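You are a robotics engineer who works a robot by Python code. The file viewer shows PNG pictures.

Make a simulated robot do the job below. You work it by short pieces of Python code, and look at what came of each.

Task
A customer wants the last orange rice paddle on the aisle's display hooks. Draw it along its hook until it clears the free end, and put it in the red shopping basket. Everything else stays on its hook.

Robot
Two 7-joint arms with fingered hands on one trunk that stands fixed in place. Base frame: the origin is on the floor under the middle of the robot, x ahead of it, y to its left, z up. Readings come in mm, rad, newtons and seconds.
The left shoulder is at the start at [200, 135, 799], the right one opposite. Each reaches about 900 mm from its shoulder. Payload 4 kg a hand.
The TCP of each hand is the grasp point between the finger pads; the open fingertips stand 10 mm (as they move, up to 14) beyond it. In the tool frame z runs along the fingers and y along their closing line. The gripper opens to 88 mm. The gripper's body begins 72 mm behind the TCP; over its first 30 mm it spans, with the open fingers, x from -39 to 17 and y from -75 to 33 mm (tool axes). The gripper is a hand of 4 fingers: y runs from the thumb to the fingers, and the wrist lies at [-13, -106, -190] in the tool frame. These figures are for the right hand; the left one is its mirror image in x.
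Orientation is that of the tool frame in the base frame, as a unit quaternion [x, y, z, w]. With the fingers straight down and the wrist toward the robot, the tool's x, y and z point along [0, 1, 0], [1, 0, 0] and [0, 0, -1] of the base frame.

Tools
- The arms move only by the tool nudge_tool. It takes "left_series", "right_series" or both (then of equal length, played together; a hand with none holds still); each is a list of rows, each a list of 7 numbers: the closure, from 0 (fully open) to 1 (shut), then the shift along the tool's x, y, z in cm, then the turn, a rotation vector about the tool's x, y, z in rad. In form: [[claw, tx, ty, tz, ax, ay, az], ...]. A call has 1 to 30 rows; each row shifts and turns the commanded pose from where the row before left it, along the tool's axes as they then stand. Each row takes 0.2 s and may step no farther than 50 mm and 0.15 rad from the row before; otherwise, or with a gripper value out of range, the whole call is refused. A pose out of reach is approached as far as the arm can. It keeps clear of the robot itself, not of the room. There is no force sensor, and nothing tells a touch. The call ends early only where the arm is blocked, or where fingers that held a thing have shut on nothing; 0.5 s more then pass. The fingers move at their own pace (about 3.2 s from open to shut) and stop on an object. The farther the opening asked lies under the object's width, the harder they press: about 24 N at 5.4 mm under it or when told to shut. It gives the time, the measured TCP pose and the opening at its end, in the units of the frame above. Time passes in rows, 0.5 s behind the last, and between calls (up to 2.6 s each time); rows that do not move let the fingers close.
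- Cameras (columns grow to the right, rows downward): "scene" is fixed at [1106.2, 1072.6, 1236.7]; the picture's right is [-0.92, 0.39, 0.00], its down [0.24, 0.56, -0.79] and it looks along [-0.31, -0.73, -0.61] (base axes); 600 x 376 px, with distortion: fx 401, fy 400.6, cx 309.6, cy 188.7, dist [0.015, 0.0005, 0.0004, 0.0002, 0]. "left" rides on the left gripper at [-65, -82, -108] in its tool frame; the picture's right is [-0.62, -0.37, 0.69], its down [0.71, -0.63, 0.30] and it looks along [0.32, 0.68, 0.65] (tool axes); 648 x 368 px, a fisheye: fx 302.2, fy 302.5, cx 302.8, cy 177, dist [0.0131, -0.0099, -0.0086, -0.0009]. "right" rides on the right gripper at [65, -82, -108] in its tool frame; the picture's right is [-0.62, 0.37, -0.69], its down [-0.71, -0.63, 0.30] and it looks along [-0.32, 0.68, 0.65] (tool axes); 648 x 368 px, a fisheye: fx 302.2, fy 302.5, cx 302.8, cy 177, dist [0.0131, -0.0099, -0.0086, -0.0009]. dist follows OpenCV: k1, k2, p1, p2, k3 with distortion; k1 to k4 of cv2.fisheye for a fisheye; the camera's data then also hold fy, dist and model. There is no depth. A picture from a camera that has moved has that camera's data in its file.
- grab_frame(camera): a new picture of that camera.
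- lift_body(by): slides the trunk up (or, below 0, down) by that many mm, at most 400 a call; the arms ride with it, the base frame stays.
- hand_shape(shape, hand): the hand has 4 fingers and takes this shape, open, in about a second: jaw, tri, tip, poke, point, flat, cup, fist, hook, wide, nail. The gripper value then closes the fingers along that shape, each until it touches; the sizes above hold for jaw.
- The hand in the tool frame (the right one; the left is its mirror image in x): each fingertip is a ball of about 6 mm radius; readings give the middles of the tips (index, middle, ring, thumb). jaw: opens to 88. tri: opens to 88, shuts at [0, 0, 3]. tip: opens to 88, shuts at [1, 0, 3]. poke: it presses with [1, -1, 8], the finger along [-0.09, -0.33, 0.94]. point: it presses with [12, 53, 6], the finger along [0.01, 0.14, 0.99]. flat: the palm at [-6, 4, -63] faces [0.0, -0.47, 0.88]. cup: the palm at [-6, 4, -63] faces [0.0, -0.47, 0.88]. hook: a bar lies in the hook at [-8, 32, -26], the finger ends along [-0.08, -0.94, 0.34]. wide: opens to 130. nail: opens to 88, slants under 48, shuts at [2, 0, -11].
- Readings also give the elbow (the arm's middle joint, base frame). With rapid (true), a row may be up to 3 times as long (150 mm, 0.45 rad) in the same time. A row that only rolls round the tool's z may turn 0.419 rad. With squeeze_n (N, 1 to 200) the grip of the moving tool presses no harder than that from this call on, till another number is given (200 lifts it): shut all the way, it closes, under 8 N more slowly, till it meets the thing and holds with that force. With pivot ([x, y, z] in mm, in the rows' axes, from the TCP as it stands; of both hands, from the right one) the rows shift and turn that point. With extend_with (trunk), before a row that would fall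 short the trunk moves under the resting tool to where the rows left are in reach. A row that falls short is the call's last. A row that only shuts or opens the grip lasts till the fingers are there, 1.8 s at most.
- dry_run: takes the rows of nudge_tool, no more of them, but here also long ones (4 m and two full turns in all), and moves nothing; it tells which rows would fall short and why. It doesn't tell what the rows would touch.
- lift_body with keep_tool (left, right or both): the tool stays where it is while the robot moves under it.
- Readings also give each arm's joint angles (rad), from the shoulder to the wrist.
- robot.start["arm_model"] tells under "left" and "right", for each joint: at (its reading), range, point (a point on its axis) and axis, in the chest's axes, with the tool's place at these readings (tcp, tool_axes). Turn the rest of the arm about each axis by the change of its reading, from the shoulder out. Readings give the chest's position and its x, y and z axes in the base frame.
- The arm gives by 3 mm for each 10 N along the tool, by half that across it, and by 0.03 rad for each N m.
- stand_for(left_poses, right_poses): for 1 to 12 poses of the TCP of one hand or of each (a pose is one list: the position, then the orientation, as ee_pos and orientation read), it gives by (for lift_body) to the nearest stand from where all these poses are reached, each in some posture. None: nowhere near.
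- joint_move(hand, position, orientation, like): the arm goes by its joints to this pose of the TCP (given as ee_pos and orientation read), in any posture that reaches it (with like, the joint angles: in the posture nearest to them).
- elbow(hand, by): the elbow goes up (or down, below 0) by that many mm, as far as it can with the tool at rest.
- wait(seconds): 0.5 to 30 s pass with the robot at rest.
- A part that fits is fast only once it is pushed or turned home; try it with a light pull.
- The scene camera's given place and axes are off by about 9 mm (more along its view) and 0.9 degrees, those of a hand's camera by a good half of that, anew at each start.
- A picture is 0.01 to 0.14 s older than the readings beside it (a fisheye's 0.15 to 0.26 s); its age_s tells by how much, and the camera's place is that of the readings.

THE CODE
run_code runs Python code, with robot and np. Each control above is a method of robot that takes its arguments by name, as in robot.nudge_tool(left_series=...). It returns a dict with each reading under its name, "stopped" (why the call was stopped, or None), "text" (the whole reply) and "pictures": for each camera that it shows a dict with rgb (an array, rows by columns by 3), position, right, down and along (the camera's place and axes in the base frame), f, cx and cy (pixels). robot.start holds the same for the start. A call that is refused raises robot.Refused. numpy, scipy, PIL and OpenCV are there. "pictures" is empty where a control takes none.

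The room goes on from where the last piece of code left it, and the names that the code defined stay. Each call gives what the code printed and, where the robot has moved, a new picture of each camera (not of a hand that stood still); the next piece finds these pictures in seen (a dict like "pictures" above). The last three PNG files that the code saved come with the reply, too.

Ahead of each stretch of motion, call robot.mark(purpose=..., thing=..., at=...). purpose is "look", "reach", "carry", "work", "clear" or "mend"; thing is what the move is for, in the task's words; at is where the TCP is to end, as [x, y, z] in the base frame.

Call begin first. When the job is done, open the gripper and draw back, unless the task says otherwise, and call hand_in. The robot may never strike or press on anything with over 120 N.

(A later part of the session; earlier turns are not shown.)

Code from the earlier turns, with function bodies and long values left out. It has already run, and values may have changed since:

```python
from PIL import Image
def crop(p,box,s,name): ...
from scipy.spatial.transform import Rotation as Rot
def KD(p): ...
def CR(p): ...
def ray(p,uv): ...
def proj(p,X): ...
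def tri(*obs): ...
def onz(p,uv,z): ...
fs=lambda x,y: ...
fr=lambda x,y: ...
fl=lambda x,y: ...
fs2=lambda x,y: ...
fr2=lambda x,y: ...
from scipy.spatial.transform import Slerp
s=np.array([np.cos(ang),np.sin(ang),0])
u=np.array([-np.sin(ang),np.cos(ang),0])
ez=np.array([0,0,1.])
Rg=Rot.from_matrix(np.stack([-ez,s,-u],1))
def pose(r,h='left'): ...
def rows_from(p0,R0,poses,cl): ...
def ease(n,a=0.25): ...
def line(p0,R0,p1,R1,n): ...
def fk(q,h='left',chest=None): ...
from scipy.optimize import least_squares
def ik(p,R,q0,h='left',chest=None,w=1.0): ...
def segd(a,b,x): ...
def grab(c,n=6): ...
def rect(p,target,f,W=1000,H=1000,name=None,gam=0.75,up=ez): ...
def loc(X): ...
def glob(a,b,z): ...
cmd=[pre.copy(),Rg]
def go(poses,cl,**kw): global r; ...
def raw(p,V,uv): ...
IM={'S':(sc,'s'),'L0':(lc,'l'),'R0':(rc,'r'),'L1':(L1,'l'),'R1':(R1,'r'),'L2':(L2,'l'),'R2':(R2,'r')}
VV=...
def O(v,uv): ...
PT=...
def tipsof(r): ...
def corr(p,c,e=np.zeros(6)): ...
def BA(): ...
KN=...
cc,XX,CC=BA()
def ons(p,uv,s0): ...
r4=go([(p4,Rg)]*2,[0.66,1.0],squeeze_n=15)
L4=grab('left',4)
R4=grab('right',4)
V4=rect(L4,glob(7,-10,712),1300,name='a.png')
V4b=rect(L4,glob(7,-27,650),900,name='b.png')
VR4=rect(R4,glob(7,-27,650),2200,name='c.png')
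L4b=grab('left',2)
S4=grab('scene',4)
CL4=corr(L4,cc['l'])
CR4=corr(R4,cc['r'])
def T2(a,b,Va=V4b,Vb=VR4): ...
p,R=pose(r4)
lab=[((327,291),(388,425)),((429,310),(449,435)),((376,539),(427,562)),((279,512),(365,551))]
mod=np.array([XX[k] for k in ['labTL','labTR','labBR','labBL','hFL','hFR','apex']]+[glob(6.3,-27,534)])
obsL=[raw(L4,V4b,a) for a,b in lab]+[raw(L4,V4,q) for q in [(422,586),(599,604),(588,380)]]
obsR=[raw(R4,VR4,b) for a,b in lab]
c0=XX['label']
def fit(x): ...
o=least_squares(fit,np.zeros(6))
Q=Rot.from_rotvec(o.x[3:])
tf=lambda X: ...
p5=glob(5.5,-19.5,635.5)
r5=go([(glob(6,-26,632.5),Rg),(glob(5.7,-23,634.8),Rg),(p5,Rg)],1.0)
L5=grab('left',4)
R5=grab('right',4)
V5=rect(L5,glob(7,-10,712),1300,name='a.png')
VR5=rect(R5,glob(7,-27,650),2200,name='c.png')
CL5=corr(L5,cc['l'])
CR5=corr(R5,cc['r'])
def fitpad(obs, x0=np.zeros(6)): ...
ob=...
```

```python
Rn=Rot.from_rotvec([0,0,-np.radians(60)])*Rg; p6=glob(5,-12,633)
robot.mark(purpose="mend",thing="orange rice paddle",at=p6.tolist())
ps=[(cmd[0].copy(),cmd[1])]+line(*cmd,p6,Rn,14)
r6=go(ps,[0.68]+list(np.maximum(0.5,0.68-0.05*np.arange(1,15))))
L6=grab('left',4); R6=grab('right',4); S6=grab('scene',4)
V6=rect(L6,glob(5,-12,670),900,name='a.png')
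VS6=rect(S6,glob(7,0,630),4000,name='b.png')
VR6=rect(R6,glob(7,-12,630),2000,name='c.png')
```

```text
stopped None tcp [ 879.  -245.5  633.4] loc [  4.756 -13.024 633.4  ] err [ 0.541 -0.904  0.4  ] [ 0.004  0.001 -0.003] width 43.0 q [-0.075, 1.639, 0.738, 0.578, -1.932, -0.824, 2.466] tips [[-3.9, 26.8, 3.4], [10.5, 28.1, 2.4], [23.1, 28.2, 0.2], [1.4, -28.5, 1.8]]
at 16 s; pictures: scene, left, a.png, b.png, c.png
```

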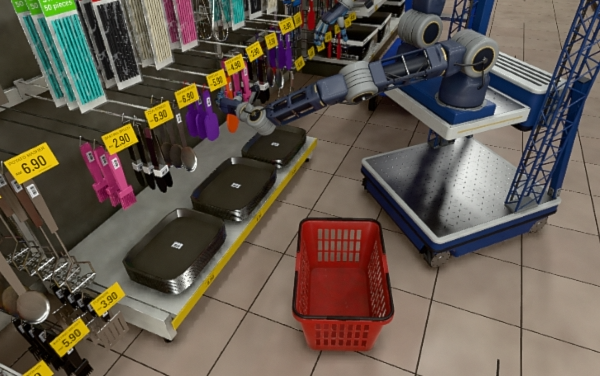

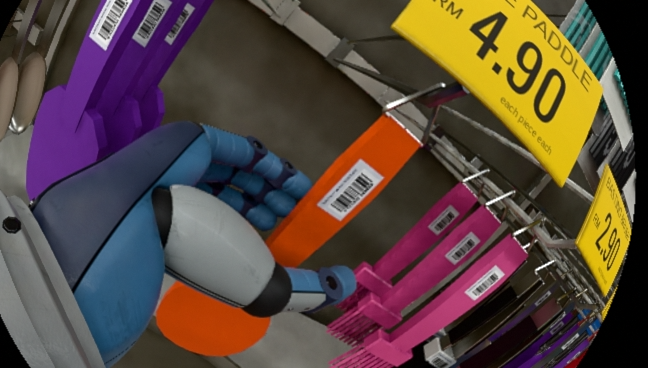

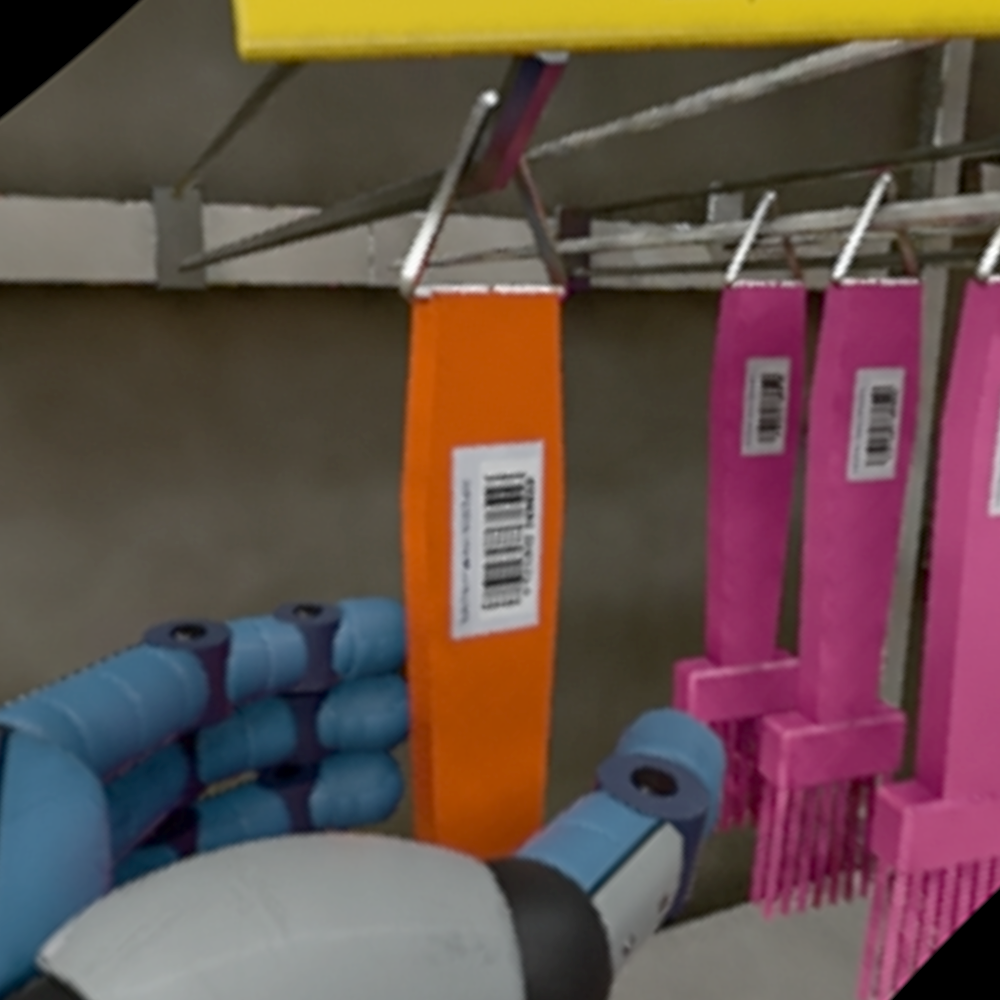

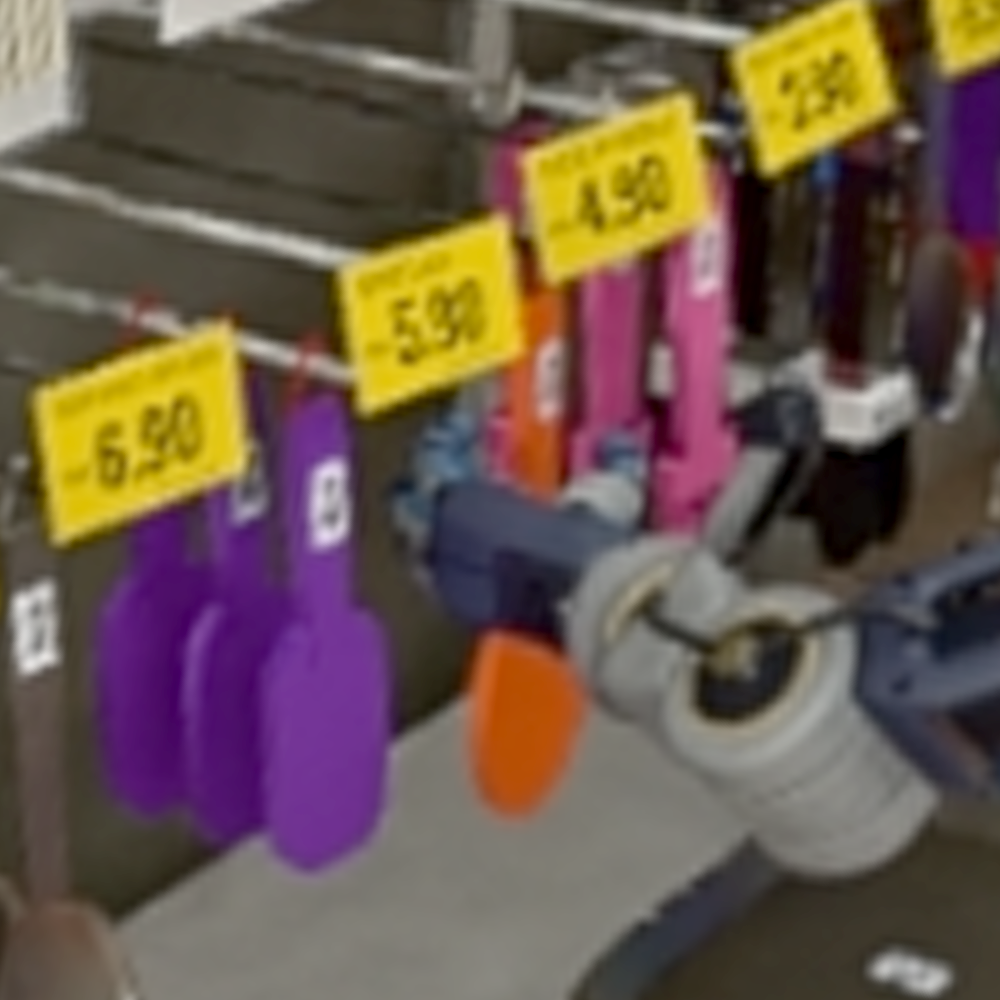

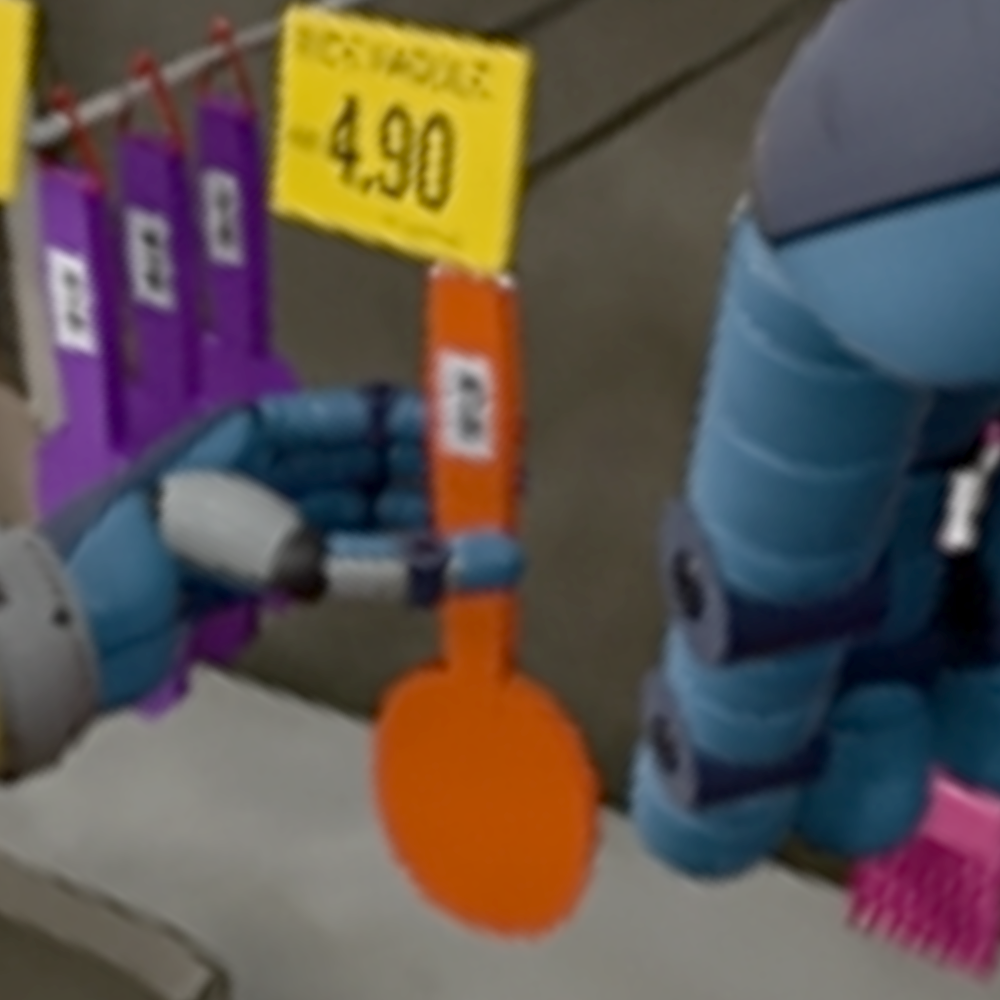

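```python
IM['L6']=(L6,'l'); IM['R6']=(R6,'r'); IM['L5']=(L5,'l'); VV.update(V6=('L6',V6),VR6=('R6',VR6),V5=('L5',V5))
PT['bend']+=[O('V6',(485,172)),O('V5',(505,456))]
PT['tip']=[O('V3',(364,282)),O('V5',(373,301))]
PT['base'].append(O('V6',(181,266)))
PT['BL']+=[O('V6',(239,58)),O('VR6',(272,210)),O('V5',(14,410))]; PT['BR']+=[O('L6',(562,187)),O('VR6',(504,276)),O('V5',(440,120))]
PT['label6']=[O('V6',(496,541)),O('VR6',(465,405)),O('S',raw(S6,VS6,(550,378)))]
PT['apex6']=[O('V6',(488,98)),O('V6',(488,98))]; PT.pop('apex6')
t6=tipsof(r6); KN+=[(t6[3],O('VR6',(498,559)))]
mod_old=mod.copy()
cc,XX,CC=BA()
for n in ['bend','tip','base','BL','BR','TL','TR','label','label6','apex']:
    X=XX[n]; print(n,loc(X).round(1),[round(float(np.linalg.norm(proj(CC[k],X)[0]-uv)),1) for k,uv in PT[n]])
print((proj(CC['R6'],t6[3])[0]-KN[-1][1][1]))
ob=[(CC['L6'],i,raw(L6,V6,q)) for i,q in [(0,(452,448)),(1,(543,440)),(2,(539,625)),(3,(452,639)),(4,(434,295)),(5,(560,294)),(6,(488,98))]]+[(CC['R6'],i,raw(R6,VR6,q)) for i,q in [(0,(436,347)),(1,(490,358)),(2,(494,463)),(3,(441,452))]]
tf6,x6=fitpad(ob)
p,R=pose(r6); print('handle in tool',R.inv().apply(tf6(glob(6.3,-26,630))-p))
w=robot.wait(seconds=1.3)
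L6b=grab('left',3)
Image.fromarray(np.vstack([L6['rgb'],L6b['rgb'],np.clip(3*np.abs(L6['rgb'].astype(int)-L6b['rgb']),0,255).astype(np.uint8)])).save('b.png')
V6b=rect(L6b,glob(5,-12,670),900,name='a.png')
```

```text
rms 0.6141569000201376 {'s': array([-5.025,  6.513, -3.561, -0.006, -0.012,  0.002]), 'l': array([-0.298,  0.799,  3.985, -0.008,  0.   , -0.001]), 'r': array([ 3.906,  1.525,  2.335, -0.004,  0.003,  0.003])}
bend [  6.9 -11.  713.3] [1.2, 1.3, 0.8, 0.5, 1.1]
tip [ 15.8  -2.  728.7] [0.2, 0.2]
base [  11.9 -485.5  712.5] [0.8, 0.8, 2.0, 0.3]
BL [ 43.1  20.4 717.7] [0.3, 0.2, 0.3, 0.1, 0.2, 0.6, 0.1, 0.5]
BR [-31.6  38.5 723.6] [0.4, 0.4, 0.4, 0.7, 0.5, 0.2, 0.3, 0.4]
TL [ 45.1   9.2 764.2] [0.1, 0.1, 0.8, 0.2]
TR [-30.3  26.9 770.2] [0.2, 0.3, 0.4, 0.3, 0.3]
label [  8.4 -23.3 662.8] [0.1, 0.4, 0.5, 0.1, 0.2, 0.1, 0.1, 0.1]
label6 [  6.8  -7.3 662.7] [0.1, 0.1, 0.4]
apex [  8.7 -30.  723.3] [0.8, 0.4, 0.7]
[-0.691 -1.157]
res 2.4 twist 3.8 apex [  7.21  -11.606 723.078]
697 [  6.  -10.8 696.7]
635 [  7.8 -13.7 634.8]
585 [  9.2 -16.1 584.9]
485 [ 11.9 -20.8 485. ]
handle in tool [ 3.61   2.382 -2.257]
at 17 s; pictures: scene, b.png, a.png
```

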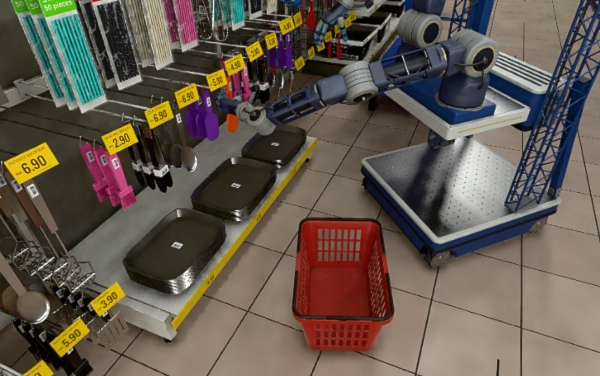

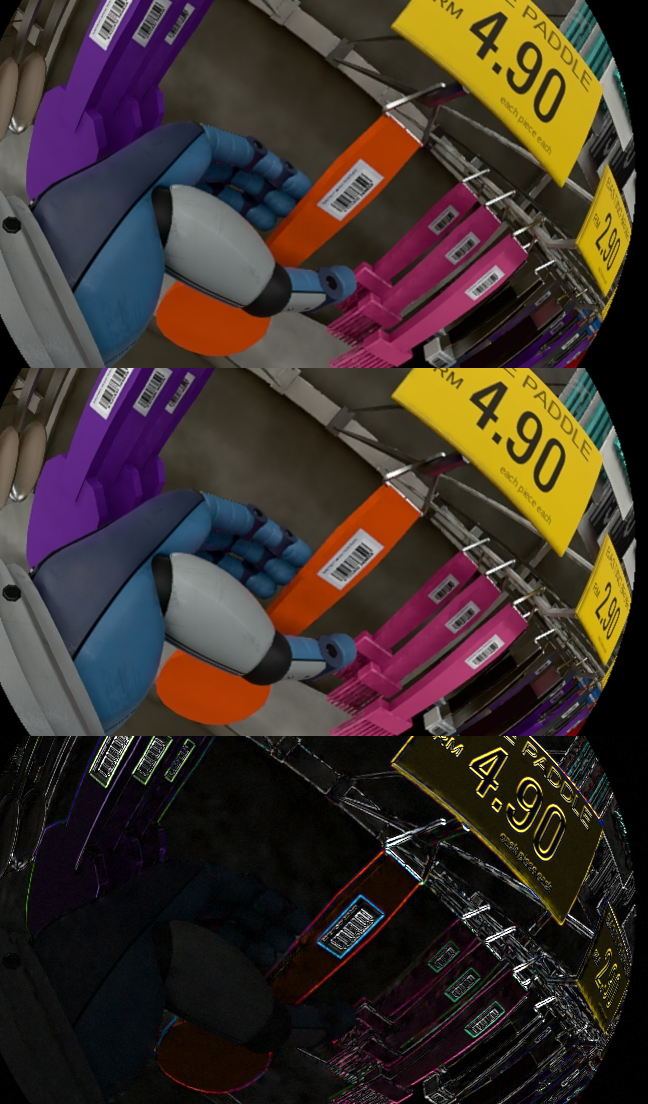

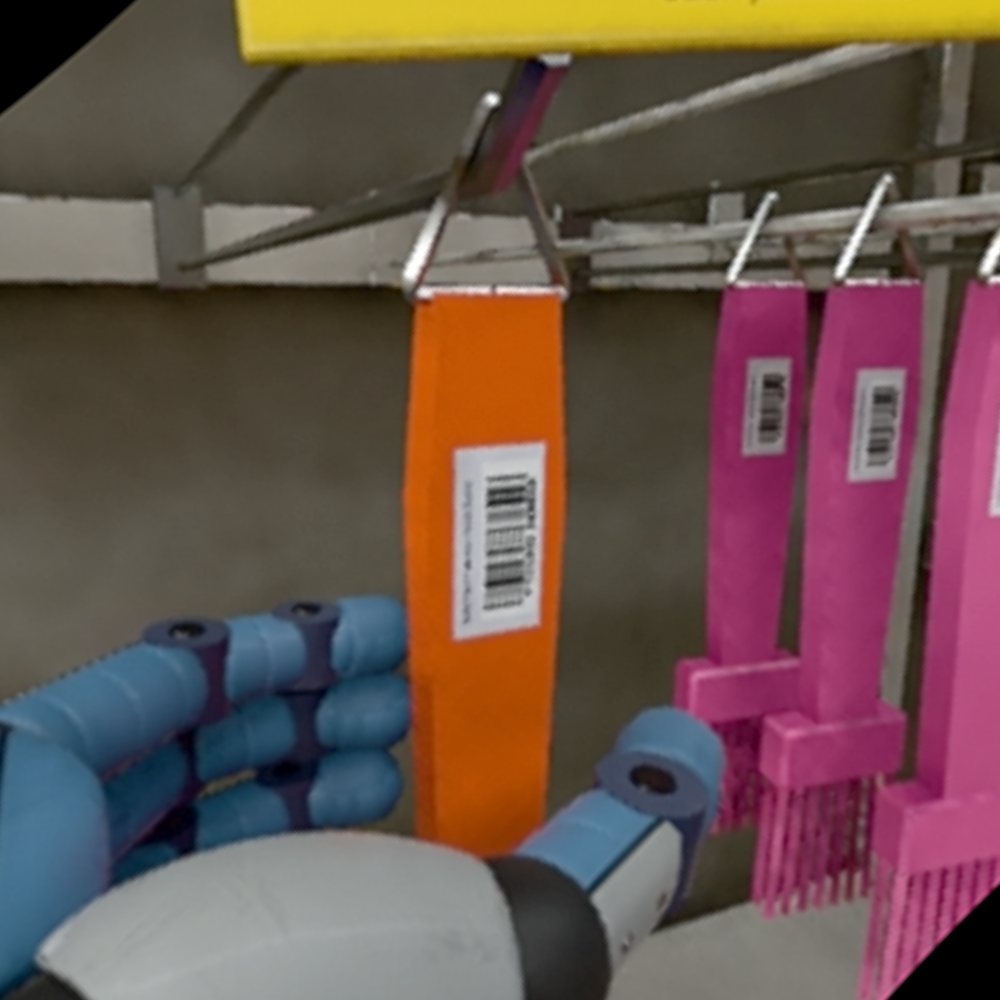

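```python
p7=glob(8.2,-10.5,633)
robot.mark(purpose="mend",thing="orange rice paddle",at=p7.tolist())
r7=go([((p6+p7)/2,Rn)]+[(p7,Rn)]*6,[0.56,0.62,0.68,0.74,1.0,1.0,1.0],squeeze_n=12)
L7=grab('left',4); R7=grab('right',4)
V7=rect(L7,glob(5,-12,670),900,name='a.png')
VR7=rect(R7,glob(7,-12,630),2000,name='c.png')
print(r7['text'])
```

```text
stopped None tcp [ 878.5 -240.7  632.7] loc [  7.75  -9.24 632.7 ] err [-1.202  0.588 -0.3  ] [ 0.003 -0.001 -0.002] width 0.6 q [-0.068, 1.637, 0.735, 0.581, -1.932, -0.827, 2.464] tips [[-5.8, 6.2, 3.3], [8.9, 6.3, 4.0], [22.7, 7.9, 0.5], [-0.3, -9.9, 2.7]]
clock: 20.6
left_ee_pos: [878.5, -240.7, 632.7]
left_orientation: [0.565, 0.427, -0.563, 0.426]
left_grip_width: 0.6
left_shape: jaw
left_fingertips: [[-5.8, 6.2, 3.3], [8.9, 6.3, 4.0], [22.7, 7.9, 0.5], [-0.3, -9.9, 2.7]]
left_joint angles: [-0.068, 1.637, 0.735, 0.581, -1.932, -0.827, 2.464]
left_elbow: [555.8, 84.6, 751.5]
right_ee_pos: [516.7, -185.5, 783.7]
right_orientation: [0.707, 0.707, -0.001, -0.001]
right_grip_width: 87.6
right_shape: jaw
right_fingertips: [[4.8, 48.8, 2.2], [-8.6, 51.0, 3.0], [-22.6, 49.9, 0.8], [0.3, -50.2, 0.9]]
right_joint angles: [-0.127, -0.243, -0.368, 2.522, 0.304, 0.229, -0.531]
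right_elbow: [145.9, -154.5, 1157.8]
left joints allow a turn about the tool's z of: [0.175, -0.349]
trunk travel left (down, up): [-254.0, 516.0]
chest position: [200.7, -1.0, 799.8]
chest axes: [[1.0, 0.0, -0.0015], [0.0, 1.0, 0.0002], [0.0015, -0.0002, 1.0]]
at 21 s; pictures: scene, left, a.png, c.png
```

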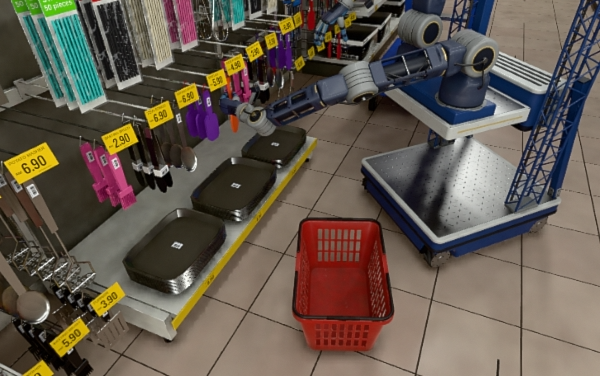

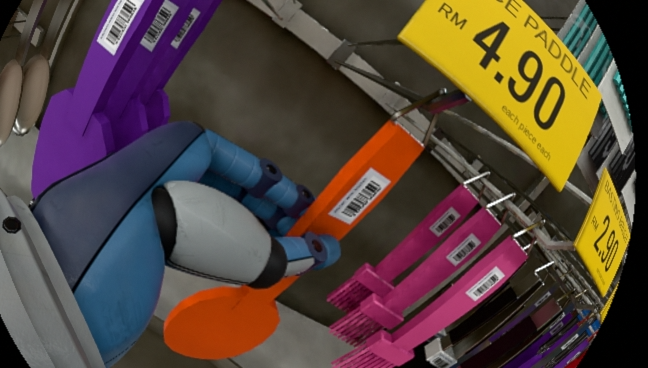

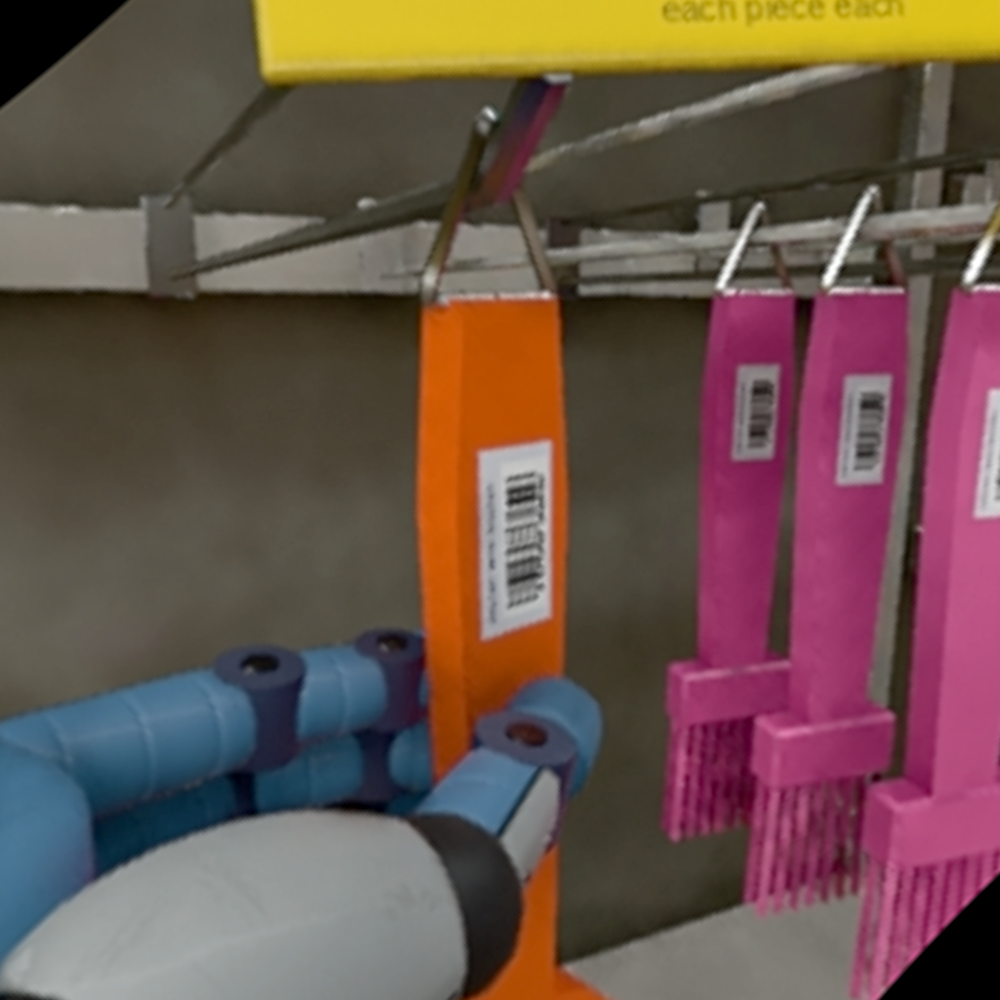

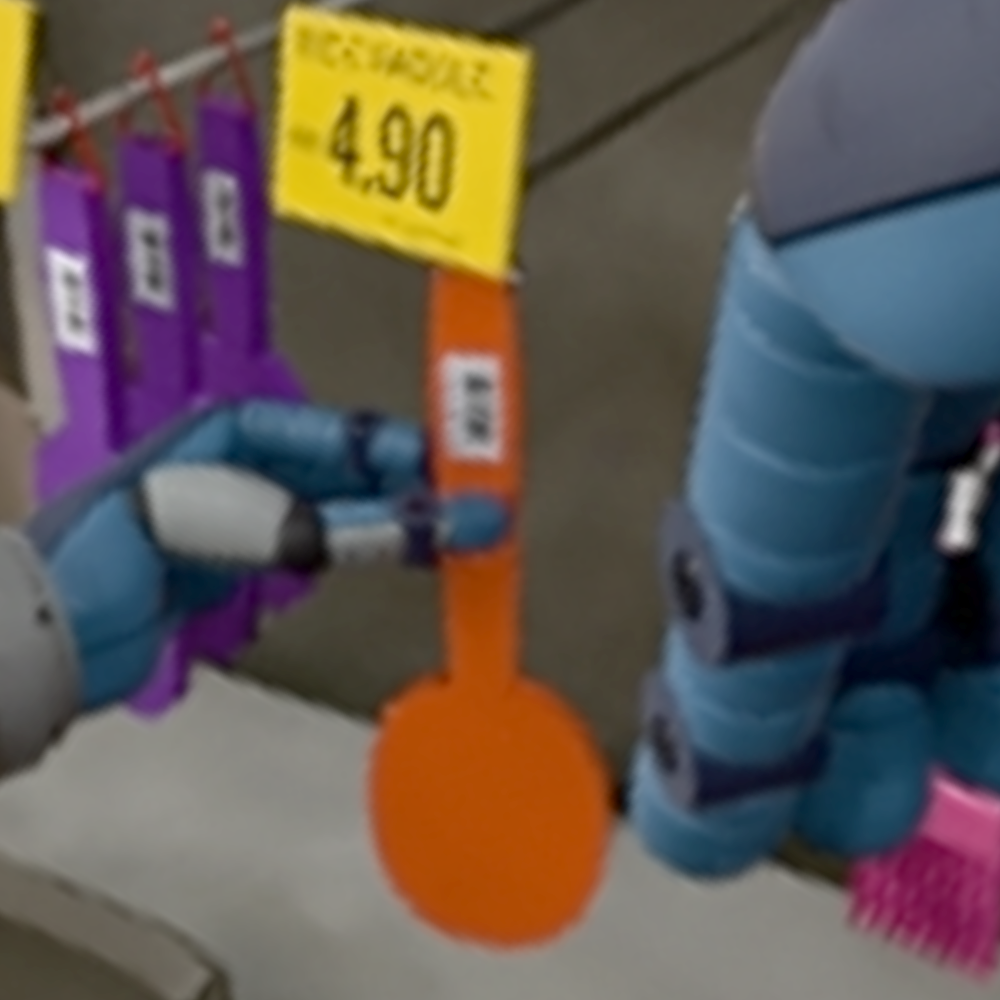

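```python
sh=loc(XX['bend'])[0]
for n,v,q in [('tip','V3',(364,282)),('tip','V5',(373,301)),('tipfront','V3',(338,300)),('tiptop','V3',(388,260)),('bend','V3',(495,446))]:
    k,uv=O(v,q); print(n,ons(CC[k],uv,sh))
D=lambda du,dz:(p7+du*u+dz*ez,Rn)
robot.mark(purpose="work",thing="orange rice paddle",at=D(11,12)[0].tolist())
r8=go([D(0.5,2),D(2,5),D(5,7.6),D(8.5,10.2),D(11,12)],1.0)
L8=grab('left',4); R8=grab('right',4)
V8=rect(L8,glob(7,0,705),1500,name='a.png')
Image.fromarray(np.vstack([L7['rgb'],L8['rgb'],np.clip(3*np.abs(L7['rgb'].astype(int)-L8['rgb']),0,255).astype(np.uint8)])).save('b.png')
```

```text
tip [  6.946   5.723 725.331]
tip [  6.946   6.495 725.806]
tipfront [  6.946   8.525 723.195]
tiptop [  6.946   3.034 727.859]
bend [  6.946 -10.591 713.418]
stopped None tcp [ 871.4 -233.2  646.8] loc [  7.907   1.087 646.8  ] err [-0.619  0.215  1.8  ] [ 0.003 -0.001 -0.002] width 0.7 q [-0.003, 1.574, 0.761, 0.738, -1.897, -0.792, 2.382] tips [[-5.8, 6.2, 3.3], [8.7, 6.6, 2.8], [22.7, 7.9, 0.5], [-0.3, -9.9, 2.7]]
at 22 s; pictures: scene, left, a.png, b.png
```

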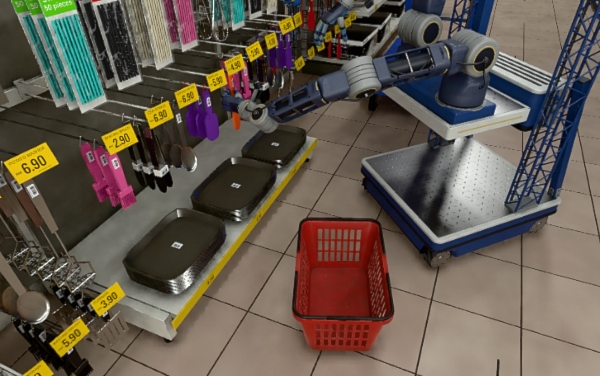

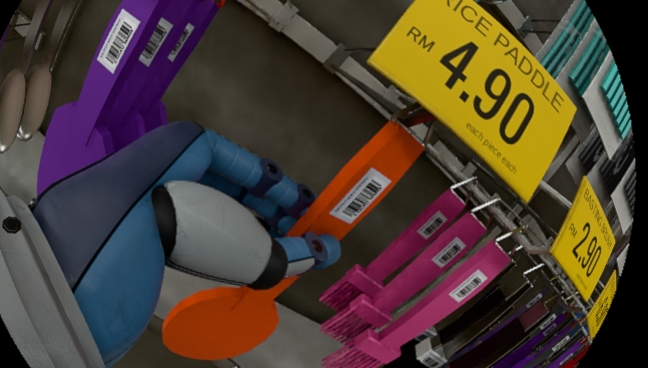

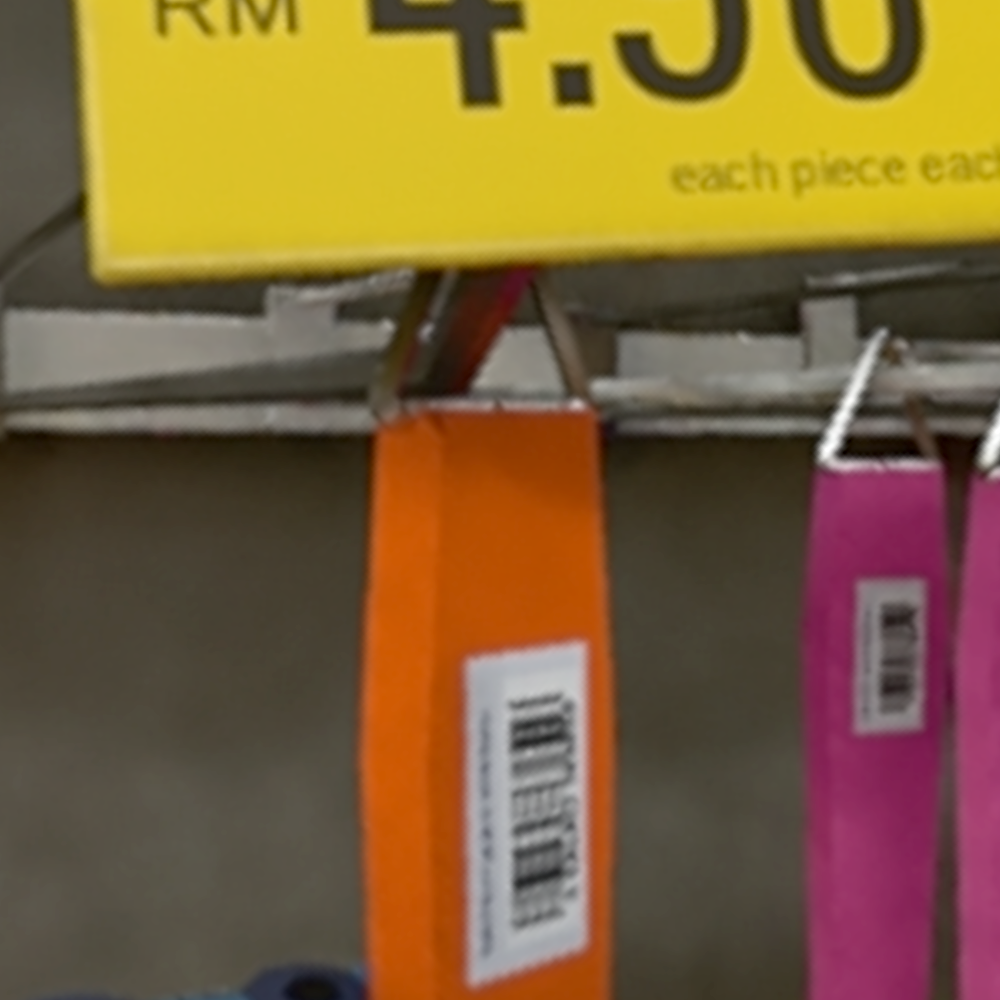

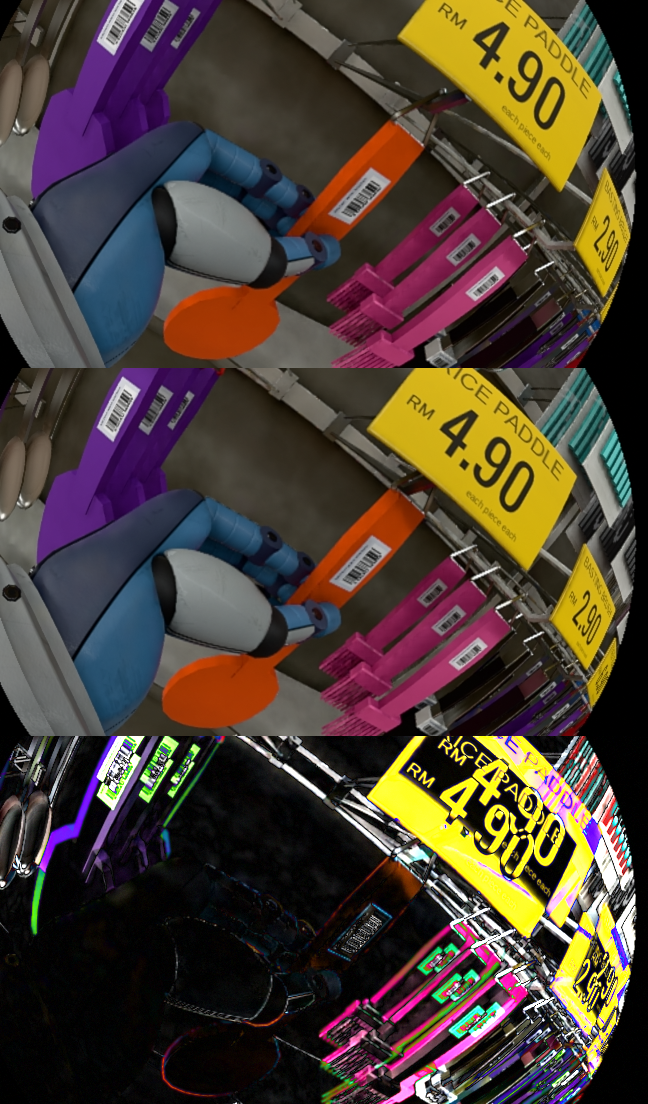

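```python
way=[(14,13.8),(18,16.3),(22.5,17.5),(26.5,17),(28,12),(28,4),(28.5,-5),(30,-12),(36,-16),(48,-18),(62,-19),(70,-19.5)]
robot.mark(purpose="work",thing="orange rice paddle",at=D(*way[-1])[0].tolist())
r9=go([D(*w) for w in way],1.0)
L9=grab('left',4); R9=grab('right',4)
VR9=rect(R9,glob(7,20,640),1500,name='a.png')
Image.fromarray(np.vstack([L9['rgb'],np.clip(3*np.abs(L9['rgb'].astype(int)-L8['rgb']),0,255).astype(np.uint8)])).save('b.png')
```

```text
stopped None tcp [ 830.6 -192.2  614. ] loc [  7.342  58.925 614.   ] err [-0.213 -1.011  0.5  ] [ 0.003 -0.001 -0.002] width 1.5 q [0.192, 1.557, 0.833, 1.082, -1.847, -0.754, 2.112] tips [[-5.8, 4.6, 4.1], [9.4, 6.1, 2.6], [23.2, 6.7, 0.9], [-1.2, -11.2, 3.6]]
at 25 s; pictures: scene, left, a.png, b.png
```

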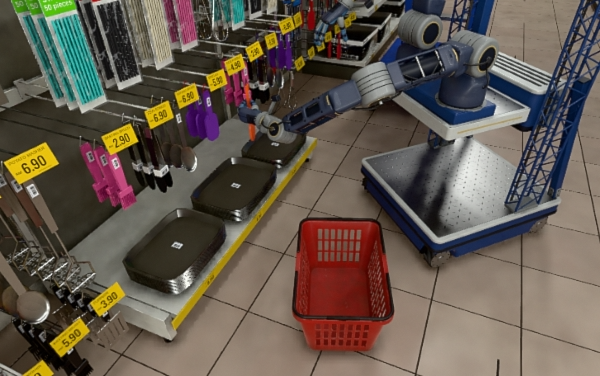

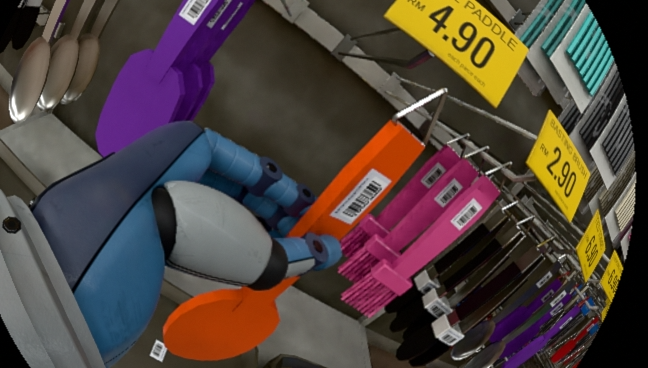

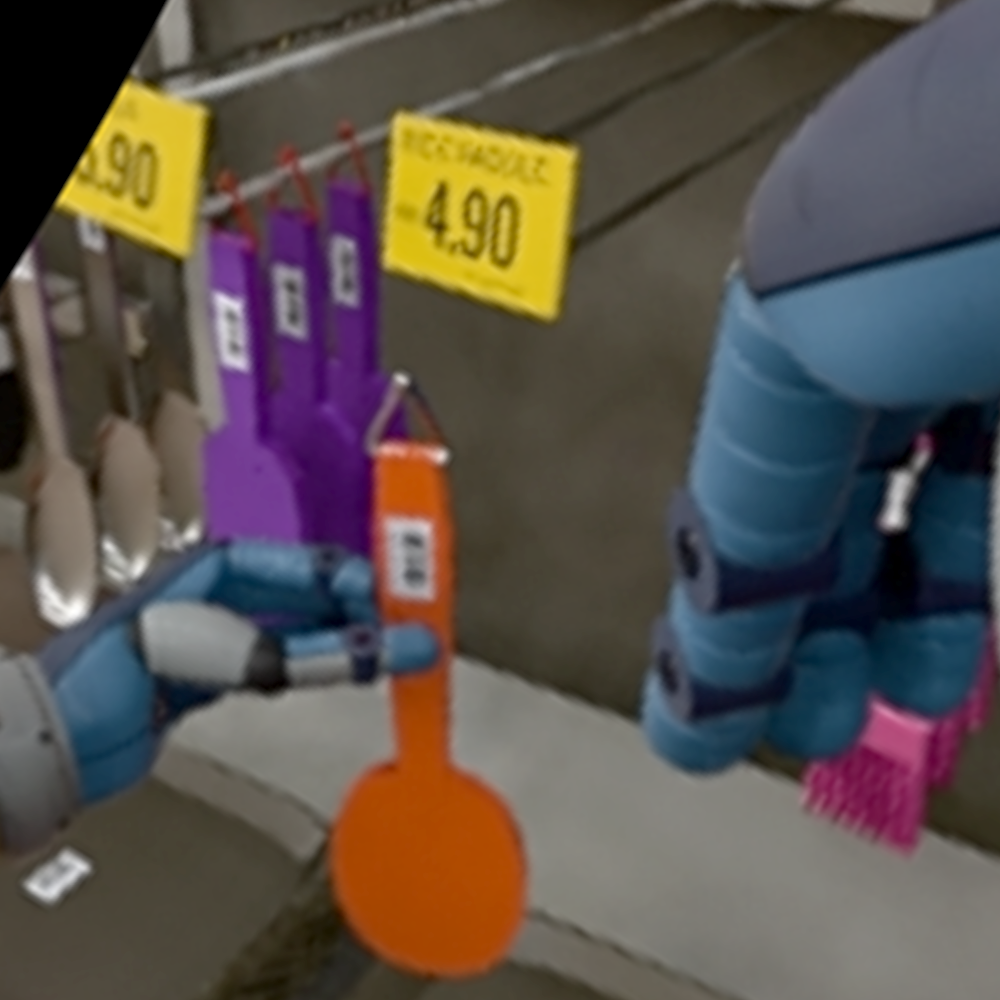

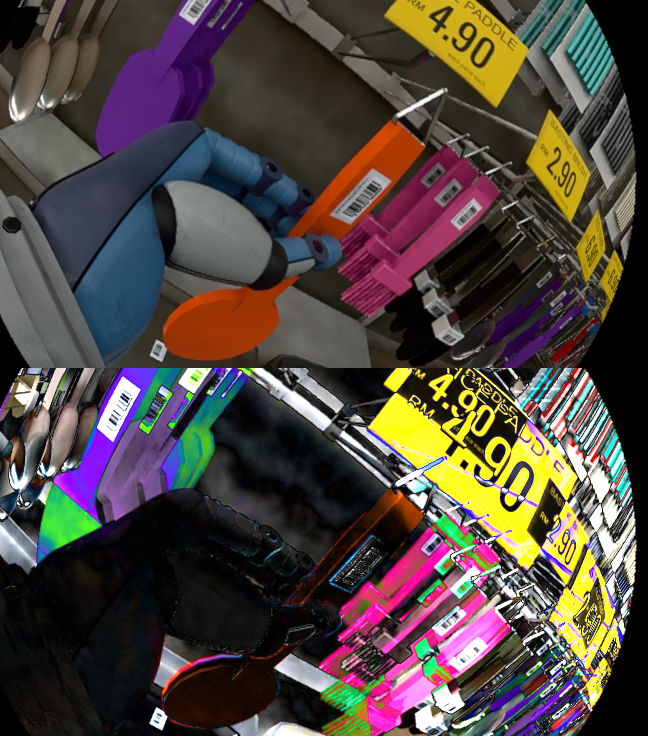

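```python
CL9=corr(L9,cc['l']); CR9=corr(R9,cc['r']); p,R=pose(r9)
def ontool(C,uv,y=-2):
    o,d=ray(C,uv); o=R.inv().apply(o-p); d=R.inv().apply(d); return o+d*(y-o[1])/d[1]
print('R',[ontool(CR9,raw(R9,VR9,q)).round() for q in [(333,860),(527,880),(440,975),(402,378),(422,762)]])
blade=np.array([ontool(CL9,q) for q in [(163,335),(175,306),(205,292),(180,356),(210,360),(250,350),(275,330),(279,312)]]); print('L',blade.round())
X,e=tri((CL9,(221,325)),(CR9,raw(R9,VR9,(430,866)))); print('blade c',R.inv().apply(X-p),e)
bc=np.mean([XX[k] for k in ['b1','b2','b3','b4']],0); bl=XX['b2']+XX['b4']-XX['b1']-XX['b3']; bl[2]=0; bl/=np.linalg.norm(bl); bh=np.cross(bl,ez)
print('basket',bc,bl,bh)
for q in [(322,440),(755,298),(828,600),(365,715)]:
    X=onz(CC['L0'],fl(*q),4)-bc; print('floor corner',round(X@bl),round(X@bh))
print('floor z',tri((CC['L0'],fl(755,300)),(CC['S'],fs2(250,412))),tri((CC['L0'],fl(322,443)),(CC['R0'],fr2(282,312))))
def Rput(beta,pitch=0):
    return Rot.from_rotvec(-bh*np.radians(pitch))*Rot.from_matrix(np.stack([bl,bh,-ez],1))*Rot.from_rotvec([np.radians(90-beta),0,0])
from scipy.interpolate import CubicSpline
def curve(P,R0,R1,n,rend=0.8):
    P=np.array(P); t=np.linspace(0,1,400)[:,None]
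    B=(1-t)**3*P[0]+3*(1-t)**2*t*P[1]+3*(1-t)*t**2*P[2]+t**3*P[3]
    L=np.r_[0,np.cumsum(np.linalg.norm(np.diff(B,axis=0),axis=1))]; L/=L[-1]
    sl=Slerp([0,1],Rot.concatenate([R0,R1]))
    return [(np.array([np.interp(a,L,B[:,i]) for i in range(3)]),sl(min(1,a/rend))) for a in ease(n,0.2)]
put=bc-29*bl; put[2]=200
for beta in [65,75]:
    Rp=Rput(beta); print(Rp.as_matrix().T)
    ps=curve([cmd[0],cmd[0]+160*u+[0,60,-10],put+[0,0,330],put],cmd[1],Rp,24)
    rows=rows_from(*cmd,ps,1.0); print(np.linalg.norm(np.array(rows)[:,1:4],axis=1).max(),np.linalg.norm(np.array(rows)[:,4:],axis=1).max())
    print(robot.dry_run(left_series=rows)['text'])
    q=np.array(r9['left_joint angles'])
    for i,(a,b) in enumerate(ps):
        q,e=ik(a,b,q)
        if i%3==2: print(a.round(),q.round(2),round(e,1),'elbow',fk(q)[0][3].round(),'blade end',(a+b.apply([148,0,0])).round())
```

```text
R [array([100.,  -2., -32.]), array([106.,  -2.,  38.]), array([156.,  -2.,   6.]), array([-90.,  -2.,  -1.]), array([54., -2.,  1.])]
L [[115.  -2. -31.]
 [ 74.  -2. -38.]
 [ 56.  -2. -28.]
 [156.  -2.  -2.]
 [167.  -2.  30.]
 [145.  -2.  59.]
 [104.  -2.  56.]
 [ 74.  -2.  37.]]
blade c [99.058 -1.714  4.024] [2.0, 2.0]
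basket [691.586 291.65  236.086] [0.397 0.918 0.   ] [ 0.918 -0.397  0.   ]
floor corner 162 109
floor corner -171 94
floor corner -163 -107
floor corner 168 -97
floor z (array([712.811,  96.162,   2.953]), [4.1, 4.1]) (array([852.509, 397.541,   7.015]), [0.9, 0.9])
[[ 0.397  0.918  0.   ]
 [ 0.832 -0.36  -0.423]
 [-0.388  0.168 -0.906]]
3.7299638442996623 0.10738894787078755
every row is in reach
left fingertips at the last pose, as now bent (base frame): [[680.0, 259.0, 195.0], [688.0, 272.0, 195.0], [695.0, 284.0, 197.0], [669.0, 269.0, 202.0]]
[ 813. -161.  611.] [ 0.27  1.48  0.79  1.21 -1.88 -0.73  2.09] 0.0 elbow [556. 204. 806.] blade end [ 815. -147.  464.]
[770. -72. 597.] [ 0.4   1.27  0.64  1.45 -2.02 -0.71  2.09] 0.0 elbow [534. 249. 879.] blade end [780. -19. 460.]
[734.  28. 566.] [ 0.44  1.11  0.45  1.57 -2.21 -0.71  2.08] 0.0 elbow [513. 264. 929.] blade end [755. 119. 451.]
[708. 123. 512.] [ 0.43  1.07  0.28  1.6  -2.38 -0.63  2.01] 0.0 elbow [507. 265. 940.] blade end [742. 242. 431.]
[692. 199. 433.] [ 0.39  1.15  0.14  1.58 -2.49 -0.43  1.91] 0.0 elbow [521. 258. 912.] blade end [739. 334. 393.]
[683. 247. 333.] [ 0.3   1.35  0.04  1.49 -2.55 -0.17  1.86] 0.0 elbow [545. 238. 843.] blade end [742. 383. 333.]
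[680. 264. 235.] [ 0.33  1.62  0.03  1.2  -2.56 -0.19  1.84] 0.0 elbow [540. 248. 744.] blade end [739. 400. 235.]
[680. 265. 200.] [ 0.32  1.73  0.02  1.06 -2.56 -0.23  1.85] 0.0 elbow [533. 242. 705.] blade end [739. 401. 200.]
[[ 0.397  0.918 -0.   ]
 [ 0.886 -0.384 -0.259]
 [-0.237  0.103 -0.966]]
3.729963844299662 0.104746093544715
every row is in reach
left fingertips at the last pose, as now bent (base frame): [[682.0, 258.0, 195.0], [689.0, 272.0, 196.0], [696.0, 284.0, 199.0], [670.0, 269.0, 200.0]]
[ 813. -161.  611.] [ 0.27  1.48  0.8   1.22 -1.87 -0.72  2.06] 0.0 elbow [555. 206. 805.] blade end [ 816. -147.  464.]
[770. -72. 597.] [ 0.43  1.28  0.68  1.49 -1.98 -0.67  2.  ] 0.0 elbow [532. 259. 875.] blade end [784. -21. 459.]
[734.  28. 566.] [ 0.51  1.13  0.52  1.63 -2.13 -0.63  1.94] 0.0 elbow [506. 282. 926.] blade end [760. 118. 451.]
[708. 123. 512.] [ 0.54  1.08  0.38  1.68 -2.26 -0.52  1.81] 0.0 elbow [494. 293. 938.] blade end [747. 240. 430.]
[692. 199. 433.] [ 0.56  1.17  0.33  1.68 -2.34 -0.28  1.63] 0.0 elbow [498. 308. 909.] blade end [742. 333. 392.]
[683. 247. 333.] [ 0.6   1.38  0.36  1.6  -2.46  0.06  1.48] 0.0 elbow [506. 326. 833.] blade end [742. 383. 333.]
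[680. 264. 235.] [ 0.61  1.65  0.35  1.31 -2.51  0.02  1.44] 0.0 elbow [500. 327. 736.] blade end [739. 400. 235.]
[680. 265. 200.] [ 0.59  1.75  0.33  1.18 -2.52 -0.02  1.43] 0.0 elbow [497. 316. 700.] blade end [739. 401. 200.]
at 25 s; pictures: scene
```

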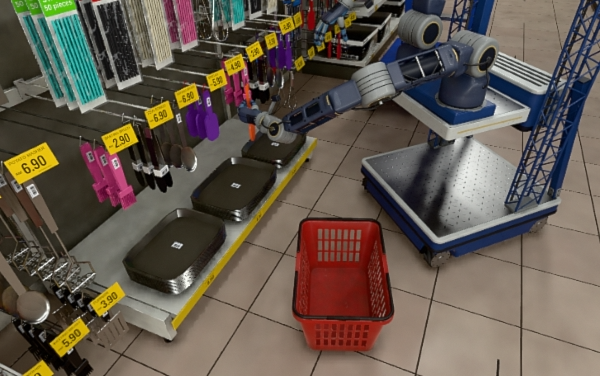

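```python
Rp=Rput(60)
ps=curve([cmd[0],cmd[0]+160*u+[0,60,-10],put+[0,0,330],put],cmd[1],Rp,24)
d=robot.dry_run(left_series=rows_from(*cmd,ps,1.0)); print(d['text'])
if 'every row' in d['text']:
    robot.mark(purpose="carry",thing="orange rice paddle",at=[put[0],put[1],38])
    r10=go(ps,1.0); print(r10['text'])
    L10=grab('left',3); S10=grab('scene',3); R10=grab('right',3)
    VS10=rect(S10,put,1500,name='a.png')
    crop(L10,(0,0,648,368),2,'b.png')
```

```text
every row is in reach
left fingertips at the last pose, as now bent (base frame): [[680.0, 258.0, 194.0], [687.0, 272.0, 195.0], [694.0, 284.0, 197.0], [669.0, 268.0, 203.0]]
stopped None tcp [680.2 264.5 200.8] loc [218.668 490.824 200.8  ] err [ 0.139 -0.539  0.8  ] [-0.004  0.    -0.002] width 0.8 q [0.185, 1.759, -0.171, 0.99, -2.431, -0.365, 1.922] tips [[-4.5, 6.4, 3.7], [9.4, 6.1, 2.6], [23.2, 6.7, 0.9], [-1.2, -11.2, 3.6]]
clock: 30.1
left_ee_pos: [680.2, 264.5, 200.8]
left_orientation: [0.808, 0.529, -0.143, -0.215]
left_grip_width: 0.8
left_shape: jaw
left_fingertips: [[-4.5, 6.4, 3.7], [9.4, 6.1, 2.6], [23.2, 6.7, 0.9], [-1.2, -11.2, 3.6]]
left_joint angles: [0.185, 1.759, -0.171, 0.99, -2.431, -0.365, 1.922]
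left_elbow: [540.0, 207.2, 695.3]
right_ee_pos: [516.6, -185.3, 783.8]
right_orientation: [0.707, 0.707, -0.001, -0.001]
right_grip_width: 87.6
right_shape: jaw
right_fingertips: [[4.8, 48.8, 2.2], [-8.6, 51.0, 3.0], [-22.6, 49.9, 0.8], [0.3, -50.2, 0.9]]
right_joint angles: [-0.126, -0.243, -0.365, 2.522, 0.302, 0.23, -0.529]
right_elbow: [148.3, -155.9, 1161.1]
left joints allow a turn about the tool's z of: [0.524, -0.873]
trunk travel left (down, up): [-254.0, 516.0]
chest position: [201.2, -0.1, 799.0]
chest axes: [[1.0, 0.0, -0.0014], [0.0, 1.0, -0.0001], [0.0014, 0.0001, 1.0]]
at 30 s; pictures: scene, left, a.png, b.png
```

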